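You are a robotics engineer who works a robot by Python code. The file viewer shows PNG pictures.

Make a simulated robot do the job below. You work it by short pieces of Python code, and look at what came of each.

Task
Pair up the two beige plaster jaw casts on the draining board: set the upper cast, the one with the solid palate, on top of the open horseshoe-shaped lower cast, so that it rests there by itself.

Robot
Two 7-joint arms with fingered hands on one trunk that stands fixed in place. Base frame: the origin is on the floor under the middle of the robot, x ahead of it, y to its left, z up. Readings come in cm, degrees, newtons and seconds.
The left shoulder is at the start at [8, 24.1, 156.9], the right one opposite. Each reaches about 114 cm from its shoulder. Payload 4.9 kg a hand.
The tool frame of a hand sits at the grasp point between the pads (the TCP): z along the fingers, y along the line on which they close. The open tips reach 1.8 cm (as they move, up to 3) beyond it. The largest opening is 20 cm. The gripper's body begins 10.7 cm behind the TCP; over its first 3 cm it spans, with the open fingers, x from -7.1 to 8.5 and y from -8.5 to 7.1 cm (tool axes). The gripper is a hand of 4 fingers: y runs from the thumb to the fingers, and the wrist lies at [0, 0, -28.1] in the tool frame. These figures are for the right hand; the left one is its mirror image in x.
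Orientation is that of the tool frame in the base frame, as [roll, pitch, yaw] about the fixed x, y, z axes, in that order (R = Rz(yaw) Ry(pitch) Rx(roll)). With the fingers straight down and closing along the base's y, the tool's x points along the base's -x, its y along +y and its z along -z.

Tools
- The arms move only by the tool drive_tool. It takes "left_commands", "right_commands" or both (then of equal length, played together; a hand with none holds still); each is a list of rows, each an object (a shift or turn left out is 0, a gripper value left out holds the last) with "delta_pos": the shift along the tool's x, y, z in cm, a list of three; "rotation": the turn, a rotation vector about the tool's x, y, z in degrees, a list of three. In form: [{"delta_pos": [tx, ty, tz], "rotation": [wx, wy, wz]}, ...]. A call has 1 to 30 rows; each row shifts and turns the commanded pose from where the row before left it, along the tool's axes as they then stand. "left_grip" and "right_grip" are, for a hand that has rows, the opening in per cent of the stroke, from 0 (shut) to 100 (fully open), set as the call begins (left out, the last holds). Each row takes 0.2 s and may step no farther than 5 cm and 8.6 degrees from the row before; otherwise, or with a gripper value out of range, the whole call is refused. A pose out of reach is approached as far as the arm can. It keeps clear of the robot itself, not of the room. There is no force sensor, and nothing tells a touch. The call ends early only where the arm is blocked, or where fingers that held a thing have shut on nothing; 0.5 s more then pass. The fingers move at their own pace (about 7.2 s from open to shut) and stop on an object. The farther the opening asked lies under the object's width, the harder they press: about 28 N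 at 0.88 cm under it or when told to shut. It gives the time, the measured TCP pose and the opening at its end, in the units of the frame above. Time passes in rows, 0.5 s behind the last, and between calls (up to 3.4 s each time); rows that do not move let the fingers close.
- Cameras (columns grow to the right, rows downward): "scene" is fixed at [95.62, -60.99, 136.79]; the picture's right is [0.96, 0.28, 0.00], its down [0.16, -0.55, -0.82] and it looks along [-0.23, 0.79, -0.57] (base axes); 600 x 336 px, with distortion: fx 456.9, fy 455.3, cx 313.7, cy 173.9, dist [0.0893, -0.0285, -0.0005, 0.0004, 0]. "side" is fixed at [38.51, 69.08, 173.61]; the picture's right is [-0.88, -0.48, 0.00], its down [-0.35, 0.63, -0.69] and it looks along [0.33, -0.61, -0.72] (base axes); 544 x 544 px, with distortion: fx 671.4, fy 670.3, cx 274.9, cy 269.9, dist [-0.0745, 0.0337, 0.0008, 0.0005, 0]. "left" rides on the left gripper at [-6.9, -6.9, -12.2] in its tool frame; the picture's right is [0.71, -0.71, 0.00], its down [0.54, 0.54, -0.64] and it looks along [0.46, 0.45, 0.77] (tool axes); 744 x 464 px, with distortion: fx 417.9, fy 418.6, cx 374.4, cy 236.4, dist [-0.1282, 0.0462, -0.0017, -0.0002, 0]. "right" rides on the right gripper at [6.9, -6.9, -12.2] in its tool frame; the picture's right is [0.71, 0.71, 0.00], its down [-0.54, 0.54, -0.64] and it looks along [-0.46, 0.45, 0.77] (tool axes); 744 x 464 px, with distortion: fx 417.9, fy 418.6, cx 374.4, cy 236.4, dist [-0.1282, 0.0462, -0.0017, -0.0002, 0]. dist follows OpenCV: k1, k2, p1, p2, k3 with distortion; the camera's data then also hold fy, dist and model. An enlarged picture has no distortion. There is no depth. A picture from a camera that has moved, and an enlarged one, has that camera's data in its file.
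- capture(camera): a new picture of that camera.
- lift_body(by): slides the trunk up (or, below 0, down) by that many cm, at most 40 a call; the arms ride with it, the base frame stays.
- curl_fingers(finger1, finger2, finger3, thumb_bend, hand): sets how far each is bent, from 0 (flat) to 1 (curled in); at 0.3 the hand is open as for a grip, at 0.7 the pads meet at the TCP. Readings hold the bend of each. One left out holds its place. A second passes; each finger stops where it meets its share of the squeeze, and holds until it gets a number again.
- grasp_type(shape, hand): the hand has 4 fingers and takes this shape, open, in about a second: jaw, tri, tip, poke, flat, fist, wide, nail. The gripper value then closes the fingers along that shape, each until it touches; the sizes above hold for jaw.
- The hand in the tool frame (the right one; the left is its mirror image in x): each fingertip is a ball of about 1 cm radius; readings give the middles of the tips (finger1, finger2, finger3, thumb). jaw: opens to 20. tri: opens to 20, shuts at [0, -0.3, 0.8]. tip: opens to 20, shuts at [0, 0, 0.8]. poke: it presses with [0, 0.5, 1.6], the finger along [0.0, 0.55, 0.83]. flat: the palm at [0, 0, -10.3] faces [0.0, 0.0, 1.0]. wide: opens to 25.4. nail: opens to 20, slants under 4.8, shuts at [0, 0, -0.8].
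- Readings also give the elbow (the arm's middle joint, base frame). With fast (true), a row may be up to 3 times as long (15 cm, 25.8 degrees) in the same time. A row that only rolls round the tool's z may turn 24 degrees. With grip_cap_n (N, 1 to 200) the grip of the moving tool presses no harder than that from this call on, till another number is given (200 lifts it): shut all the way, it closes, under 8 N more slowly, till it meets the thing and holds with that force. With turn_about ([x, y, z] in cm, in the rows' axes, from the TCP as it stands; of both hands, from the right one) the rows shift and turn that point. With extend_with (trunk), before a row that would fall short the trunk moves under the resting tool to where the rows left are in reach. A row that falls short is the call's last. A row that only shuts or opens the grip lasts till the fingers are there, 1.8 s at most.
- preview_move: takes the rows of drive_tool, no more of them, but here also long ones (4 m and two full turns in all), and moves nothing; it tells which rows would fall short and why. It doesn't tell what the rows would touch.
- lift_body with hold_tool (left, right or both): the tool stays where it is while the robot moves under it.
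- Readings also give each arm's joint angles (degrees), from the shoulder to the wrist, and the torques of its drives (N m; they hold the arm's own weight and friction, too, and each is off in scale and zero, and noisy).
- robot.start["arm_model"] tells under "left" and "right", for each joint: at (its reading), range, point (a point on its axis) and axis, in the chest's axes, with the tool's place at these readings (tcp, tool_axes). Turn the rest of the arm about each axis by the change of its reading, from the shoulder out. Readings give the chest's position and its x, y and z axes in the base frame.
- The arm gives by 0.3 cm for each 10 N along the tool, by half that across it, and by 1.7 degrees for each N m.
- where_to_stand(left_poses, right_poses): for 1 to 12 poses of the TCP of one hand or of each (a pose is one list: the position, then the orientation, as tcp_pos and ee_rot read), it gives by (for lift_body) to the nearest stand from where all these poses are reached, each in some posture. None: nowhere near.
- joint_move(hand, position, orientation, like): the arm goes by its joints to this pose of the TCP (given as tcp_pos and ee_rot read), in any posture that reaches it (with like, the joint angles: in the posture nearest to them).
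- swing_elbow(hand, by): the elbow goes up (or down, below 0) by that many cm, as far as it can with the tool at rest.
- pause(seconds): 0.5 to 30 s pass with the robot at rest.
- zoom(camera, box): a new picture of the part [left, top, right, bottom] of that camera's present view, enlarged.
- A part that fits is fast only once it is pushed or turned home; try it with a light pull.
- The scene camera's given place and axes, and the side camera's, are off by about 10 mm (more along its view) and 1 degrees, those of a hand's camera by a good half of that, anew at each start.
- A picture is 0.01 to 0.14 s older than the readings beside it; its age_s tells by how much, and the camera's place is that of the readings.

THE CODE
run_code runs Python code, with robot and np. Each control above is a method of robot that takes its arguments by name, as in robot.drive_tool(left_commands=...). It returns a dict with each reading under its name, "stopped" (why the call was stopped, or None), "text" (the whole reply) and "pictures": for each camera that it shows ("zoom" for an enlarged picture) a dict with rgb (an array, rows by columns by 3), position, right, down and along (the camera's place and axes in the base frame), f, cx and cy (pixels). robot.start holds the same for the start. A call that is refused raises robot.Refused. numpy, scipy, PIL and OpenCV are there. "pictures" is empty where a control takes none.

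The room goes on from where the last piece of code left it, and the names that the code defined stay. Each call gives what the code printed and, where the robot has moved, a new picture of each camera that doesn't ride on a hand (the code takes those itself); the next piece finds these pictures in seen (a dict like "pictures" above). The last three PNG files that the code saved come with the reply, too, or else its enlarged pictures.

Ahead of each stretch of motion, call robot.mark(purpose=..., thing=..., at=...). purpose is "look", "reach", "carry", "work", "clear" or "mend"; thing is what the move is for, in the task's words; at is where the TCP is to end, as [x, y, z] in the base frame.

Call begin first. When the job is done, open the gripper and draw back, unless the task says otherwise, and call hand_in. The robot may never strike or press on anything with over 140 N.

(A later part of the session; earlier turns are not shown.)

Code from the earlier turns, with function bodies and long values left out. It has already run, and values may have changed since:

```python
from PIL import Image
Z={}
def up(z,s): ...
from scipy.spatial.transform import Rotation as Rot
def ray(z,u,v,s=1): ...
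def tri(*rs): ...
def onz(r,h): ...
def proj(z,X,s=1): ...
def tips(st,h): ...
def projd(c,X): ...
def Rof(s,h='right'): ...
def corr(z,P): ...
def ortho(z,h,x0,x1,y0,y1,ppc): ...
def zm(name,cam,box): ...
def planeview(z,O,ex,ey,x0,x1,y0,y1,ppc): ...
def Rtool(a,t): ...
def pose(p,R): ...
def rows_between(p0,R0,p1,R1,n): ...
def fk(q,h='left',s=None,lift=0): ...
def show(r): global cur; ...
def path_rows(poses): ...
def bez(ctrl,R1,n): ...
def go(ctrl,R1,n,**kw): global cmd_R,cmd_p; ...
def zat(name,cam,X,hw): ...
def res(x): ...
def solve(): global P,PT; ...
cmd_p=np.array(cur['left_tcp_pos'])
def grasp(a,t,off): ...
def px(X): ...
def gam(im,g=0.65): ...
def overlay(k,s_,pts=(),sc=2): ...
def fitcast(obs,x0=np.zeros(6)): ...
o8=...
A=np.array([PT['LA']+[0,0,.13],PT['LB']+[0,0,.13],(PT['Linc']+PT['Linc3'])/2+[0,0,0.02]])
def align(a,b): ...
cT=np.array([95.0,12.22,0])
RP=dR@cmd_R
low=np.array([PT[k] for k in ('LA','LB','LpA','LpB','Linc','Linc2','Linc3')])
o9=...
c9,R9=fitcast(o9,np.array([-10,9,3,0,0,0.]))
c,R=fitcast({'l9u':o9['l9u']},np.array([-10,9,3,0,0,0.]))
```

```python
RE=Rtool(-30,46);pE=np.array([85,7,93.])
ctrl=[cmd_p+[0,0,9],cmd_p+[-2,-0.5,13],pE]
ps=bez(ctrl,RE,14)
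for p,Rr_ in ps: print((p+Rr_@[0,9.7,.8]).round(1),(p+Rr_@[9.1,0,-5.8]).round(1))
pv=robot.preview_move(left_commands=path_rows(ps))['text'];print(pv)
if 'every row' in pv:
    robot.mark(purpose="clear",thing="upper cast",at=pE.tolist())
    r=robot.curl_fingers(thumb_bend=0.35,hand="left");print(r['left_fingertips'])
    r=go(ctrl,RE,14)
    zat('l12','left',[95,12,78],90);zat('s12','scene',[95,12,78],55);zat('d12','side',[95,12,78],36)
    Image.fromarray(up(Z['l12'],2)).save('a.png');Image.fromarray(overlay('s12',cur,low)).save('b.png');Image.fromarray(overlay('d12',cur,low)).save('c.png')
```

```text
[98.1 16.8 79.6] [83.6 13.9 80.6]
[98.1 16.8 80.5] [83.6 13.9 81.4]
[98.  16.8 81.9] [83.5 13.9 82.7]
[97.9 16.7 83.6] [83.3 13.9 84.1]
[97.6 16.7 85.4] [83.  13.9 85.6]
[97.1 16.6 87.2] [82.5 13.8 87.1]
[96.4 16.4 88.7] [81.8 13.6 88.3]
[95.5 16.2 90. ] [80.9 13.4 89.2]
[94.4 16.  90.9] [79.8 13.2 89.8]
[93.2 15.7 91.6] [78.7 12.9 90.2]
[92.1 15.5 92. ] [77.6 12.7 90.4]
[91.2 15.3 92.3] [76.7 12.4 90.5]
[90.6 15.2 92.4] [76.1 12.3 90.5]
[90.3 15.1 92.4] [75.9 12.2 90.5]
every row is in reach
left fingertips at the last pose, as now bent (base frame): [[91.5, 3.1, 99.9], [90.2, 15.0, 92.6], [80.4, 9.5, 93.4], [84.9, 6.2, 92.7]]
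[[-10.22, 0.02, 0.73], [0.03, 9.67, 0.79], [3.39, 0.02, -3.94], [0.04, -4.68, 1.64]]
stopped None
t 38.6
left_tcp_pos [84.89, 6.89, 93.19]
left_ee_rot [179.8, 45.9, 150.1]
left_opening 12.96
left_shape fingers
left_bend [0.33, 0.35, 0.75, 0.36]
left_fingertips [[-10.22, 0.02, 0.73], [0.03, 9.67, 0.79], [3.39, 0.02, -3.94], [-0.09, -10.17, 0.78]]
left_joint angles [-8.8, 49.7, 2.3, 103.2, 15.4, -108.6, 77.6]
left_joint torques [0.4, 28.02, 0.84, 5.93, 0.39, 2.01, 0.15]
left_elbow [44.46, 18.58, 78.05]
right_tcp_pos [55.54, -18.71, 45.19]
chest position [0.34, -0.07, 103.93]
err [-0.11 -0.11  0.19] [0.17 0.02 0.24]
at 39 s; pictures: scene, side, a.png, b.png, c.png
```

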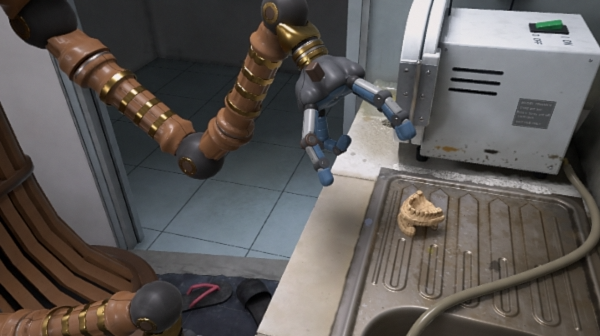

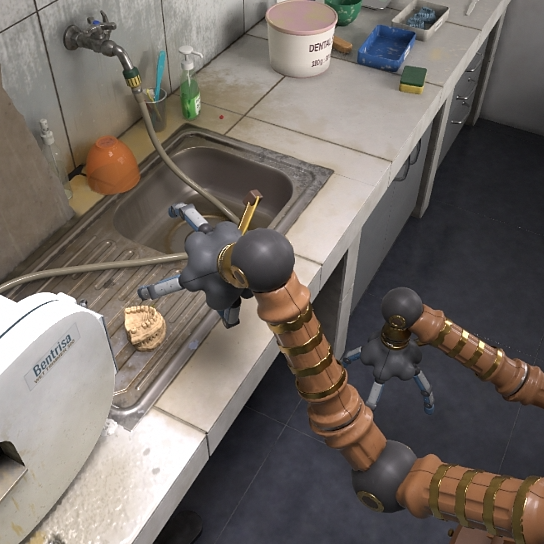

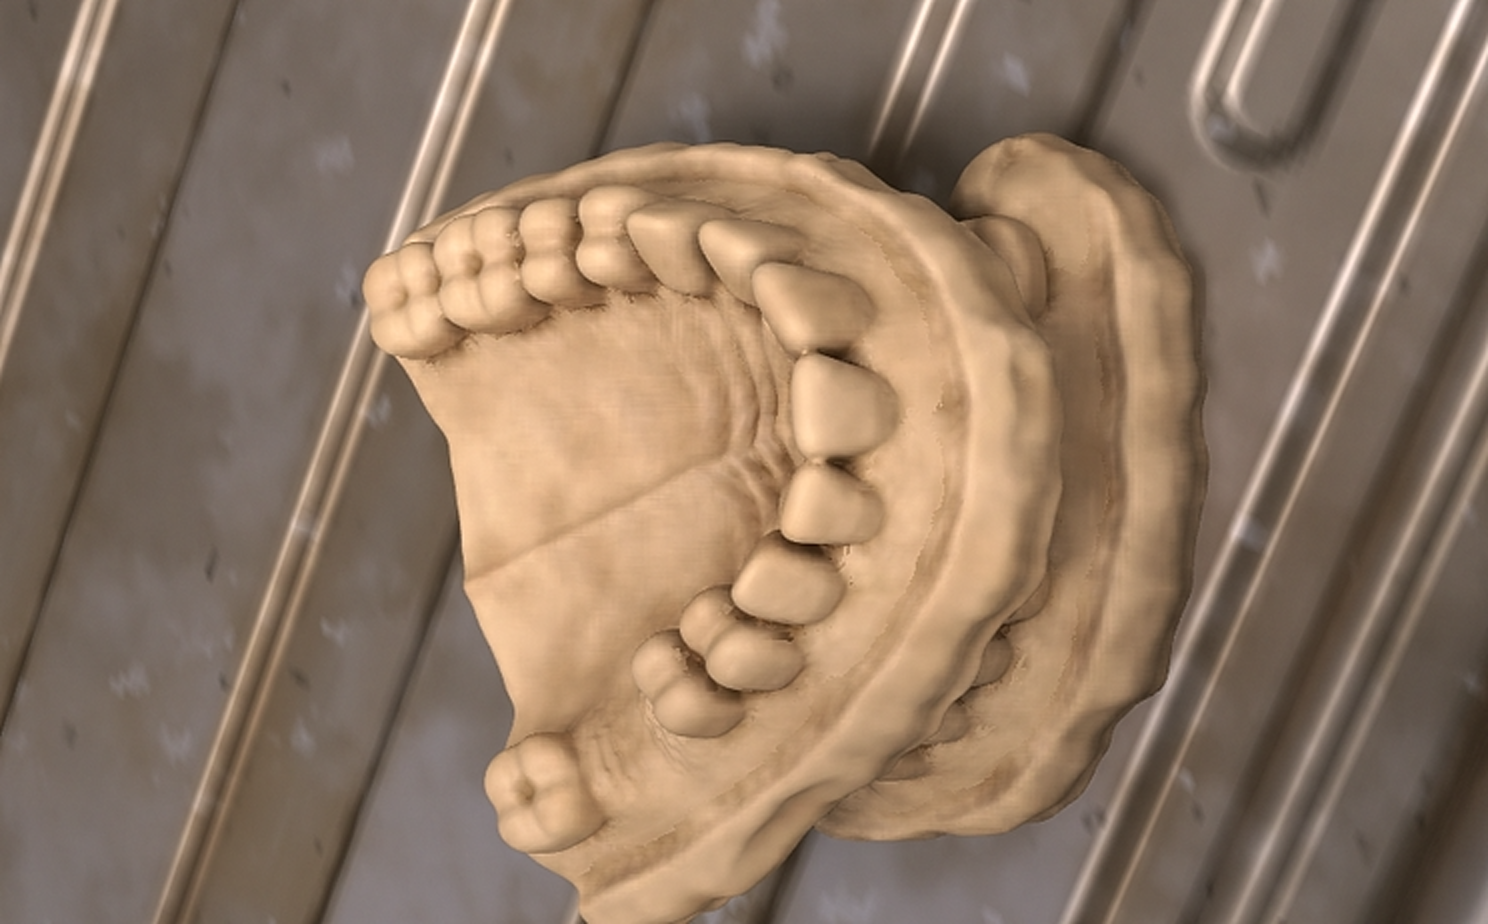

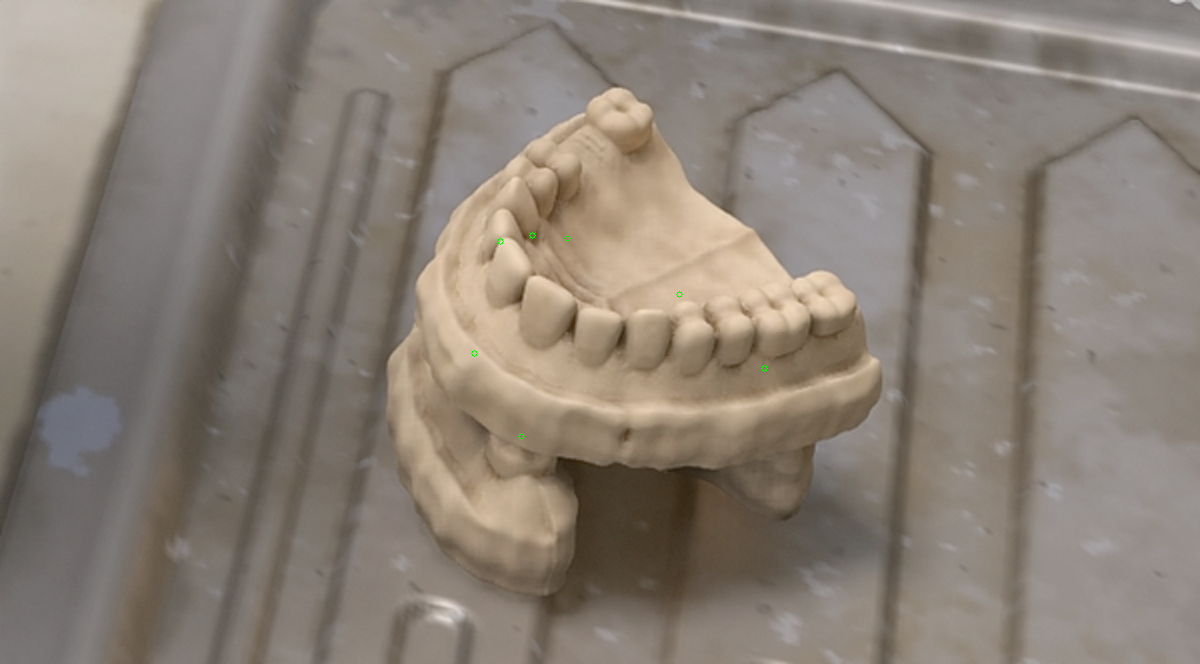

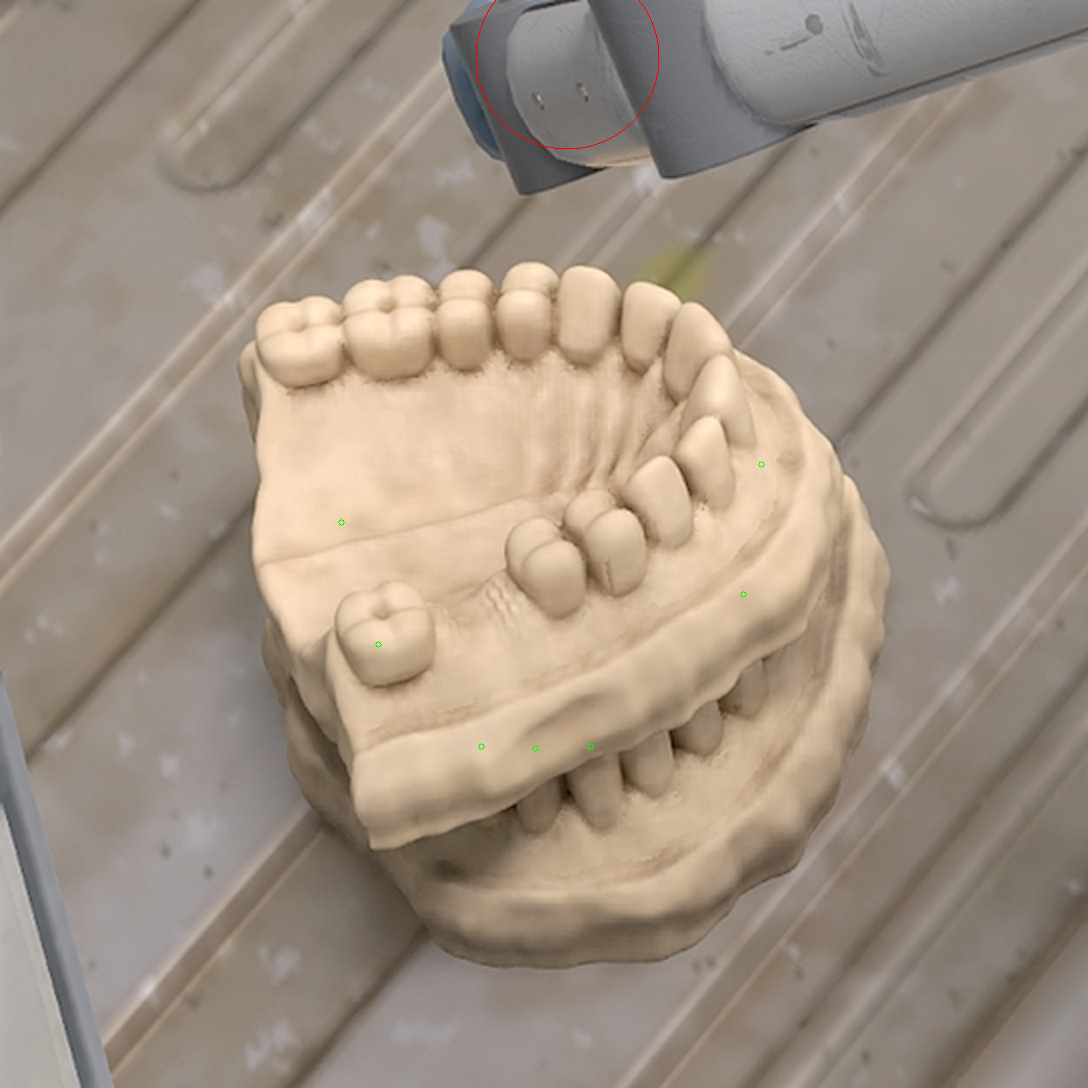

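```python
r=robot.grasp_type(shape="jaw",hand="left");print(r['left_opening'],r['left_fingertips'])
zat('s13','scene',[95,12,78],55);zat('d13','side',[95,12,78],36)
o={'s13':{'Uiso':(617,104),'Ulast':(824,286),'U2':(771,299),'raphe':(752,232),'hole':(626,435)},'d13':{'Uiso':(381,611),'Ulast':(300,324),'U2':(387,305),'raphe':(260,565)}}
c,R=fitcast(o,np.array([-10,9,3,0,0,0.]));print(c,A.mean(0),np.degrees(np.arccos(R[2,2])),Rot.from_matrix(R).as_rotvec(degrees=True))
Image.fromarray(up(Z['s13'],2)).save('a.png')
```

```text
19.32 [[-11.04, 0.02, 0.82], [-0.06, 11.04, 0.75], [10.36, -0.03, 0.91], [0.02, -10.76, 0.89]]
rms 0.031 0.095
[94.96822361 12.15717288 77.77709156] [94.90059709 12.04231028 77.63135148] 5.7951197611069265 [ 4.50800484  3.64335301 -3.85966775]
at 40 s; pictures: scene, side, a.png
```

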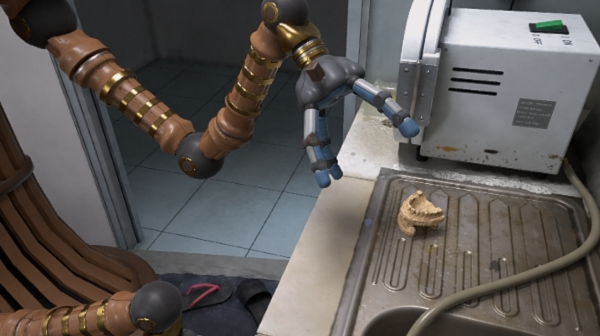

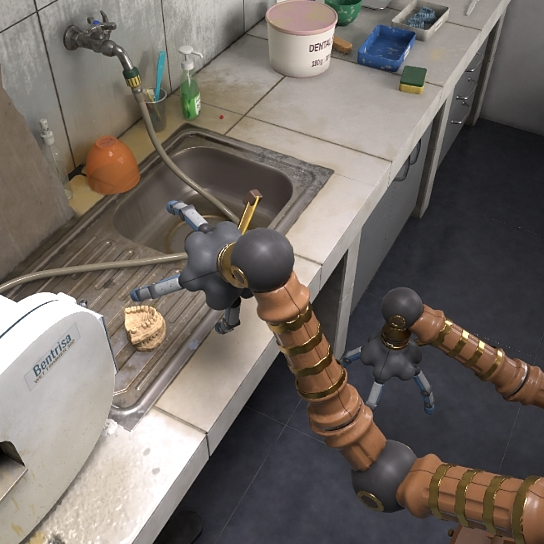

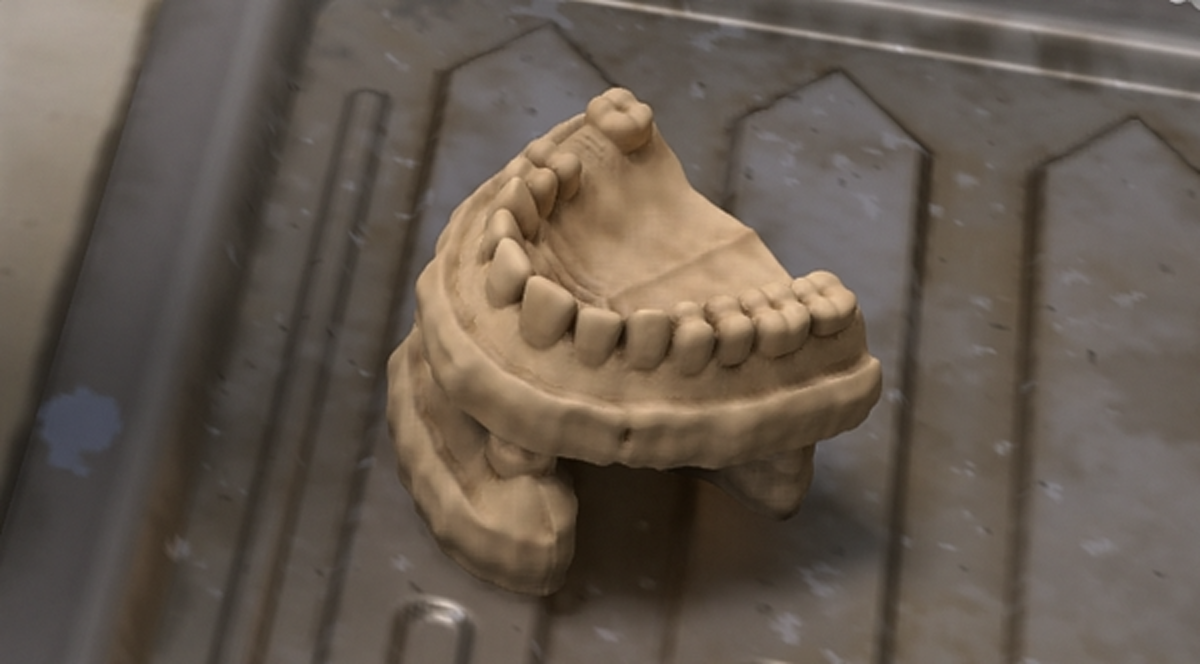

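Request:
hand_in()

```text
Handed in.
```

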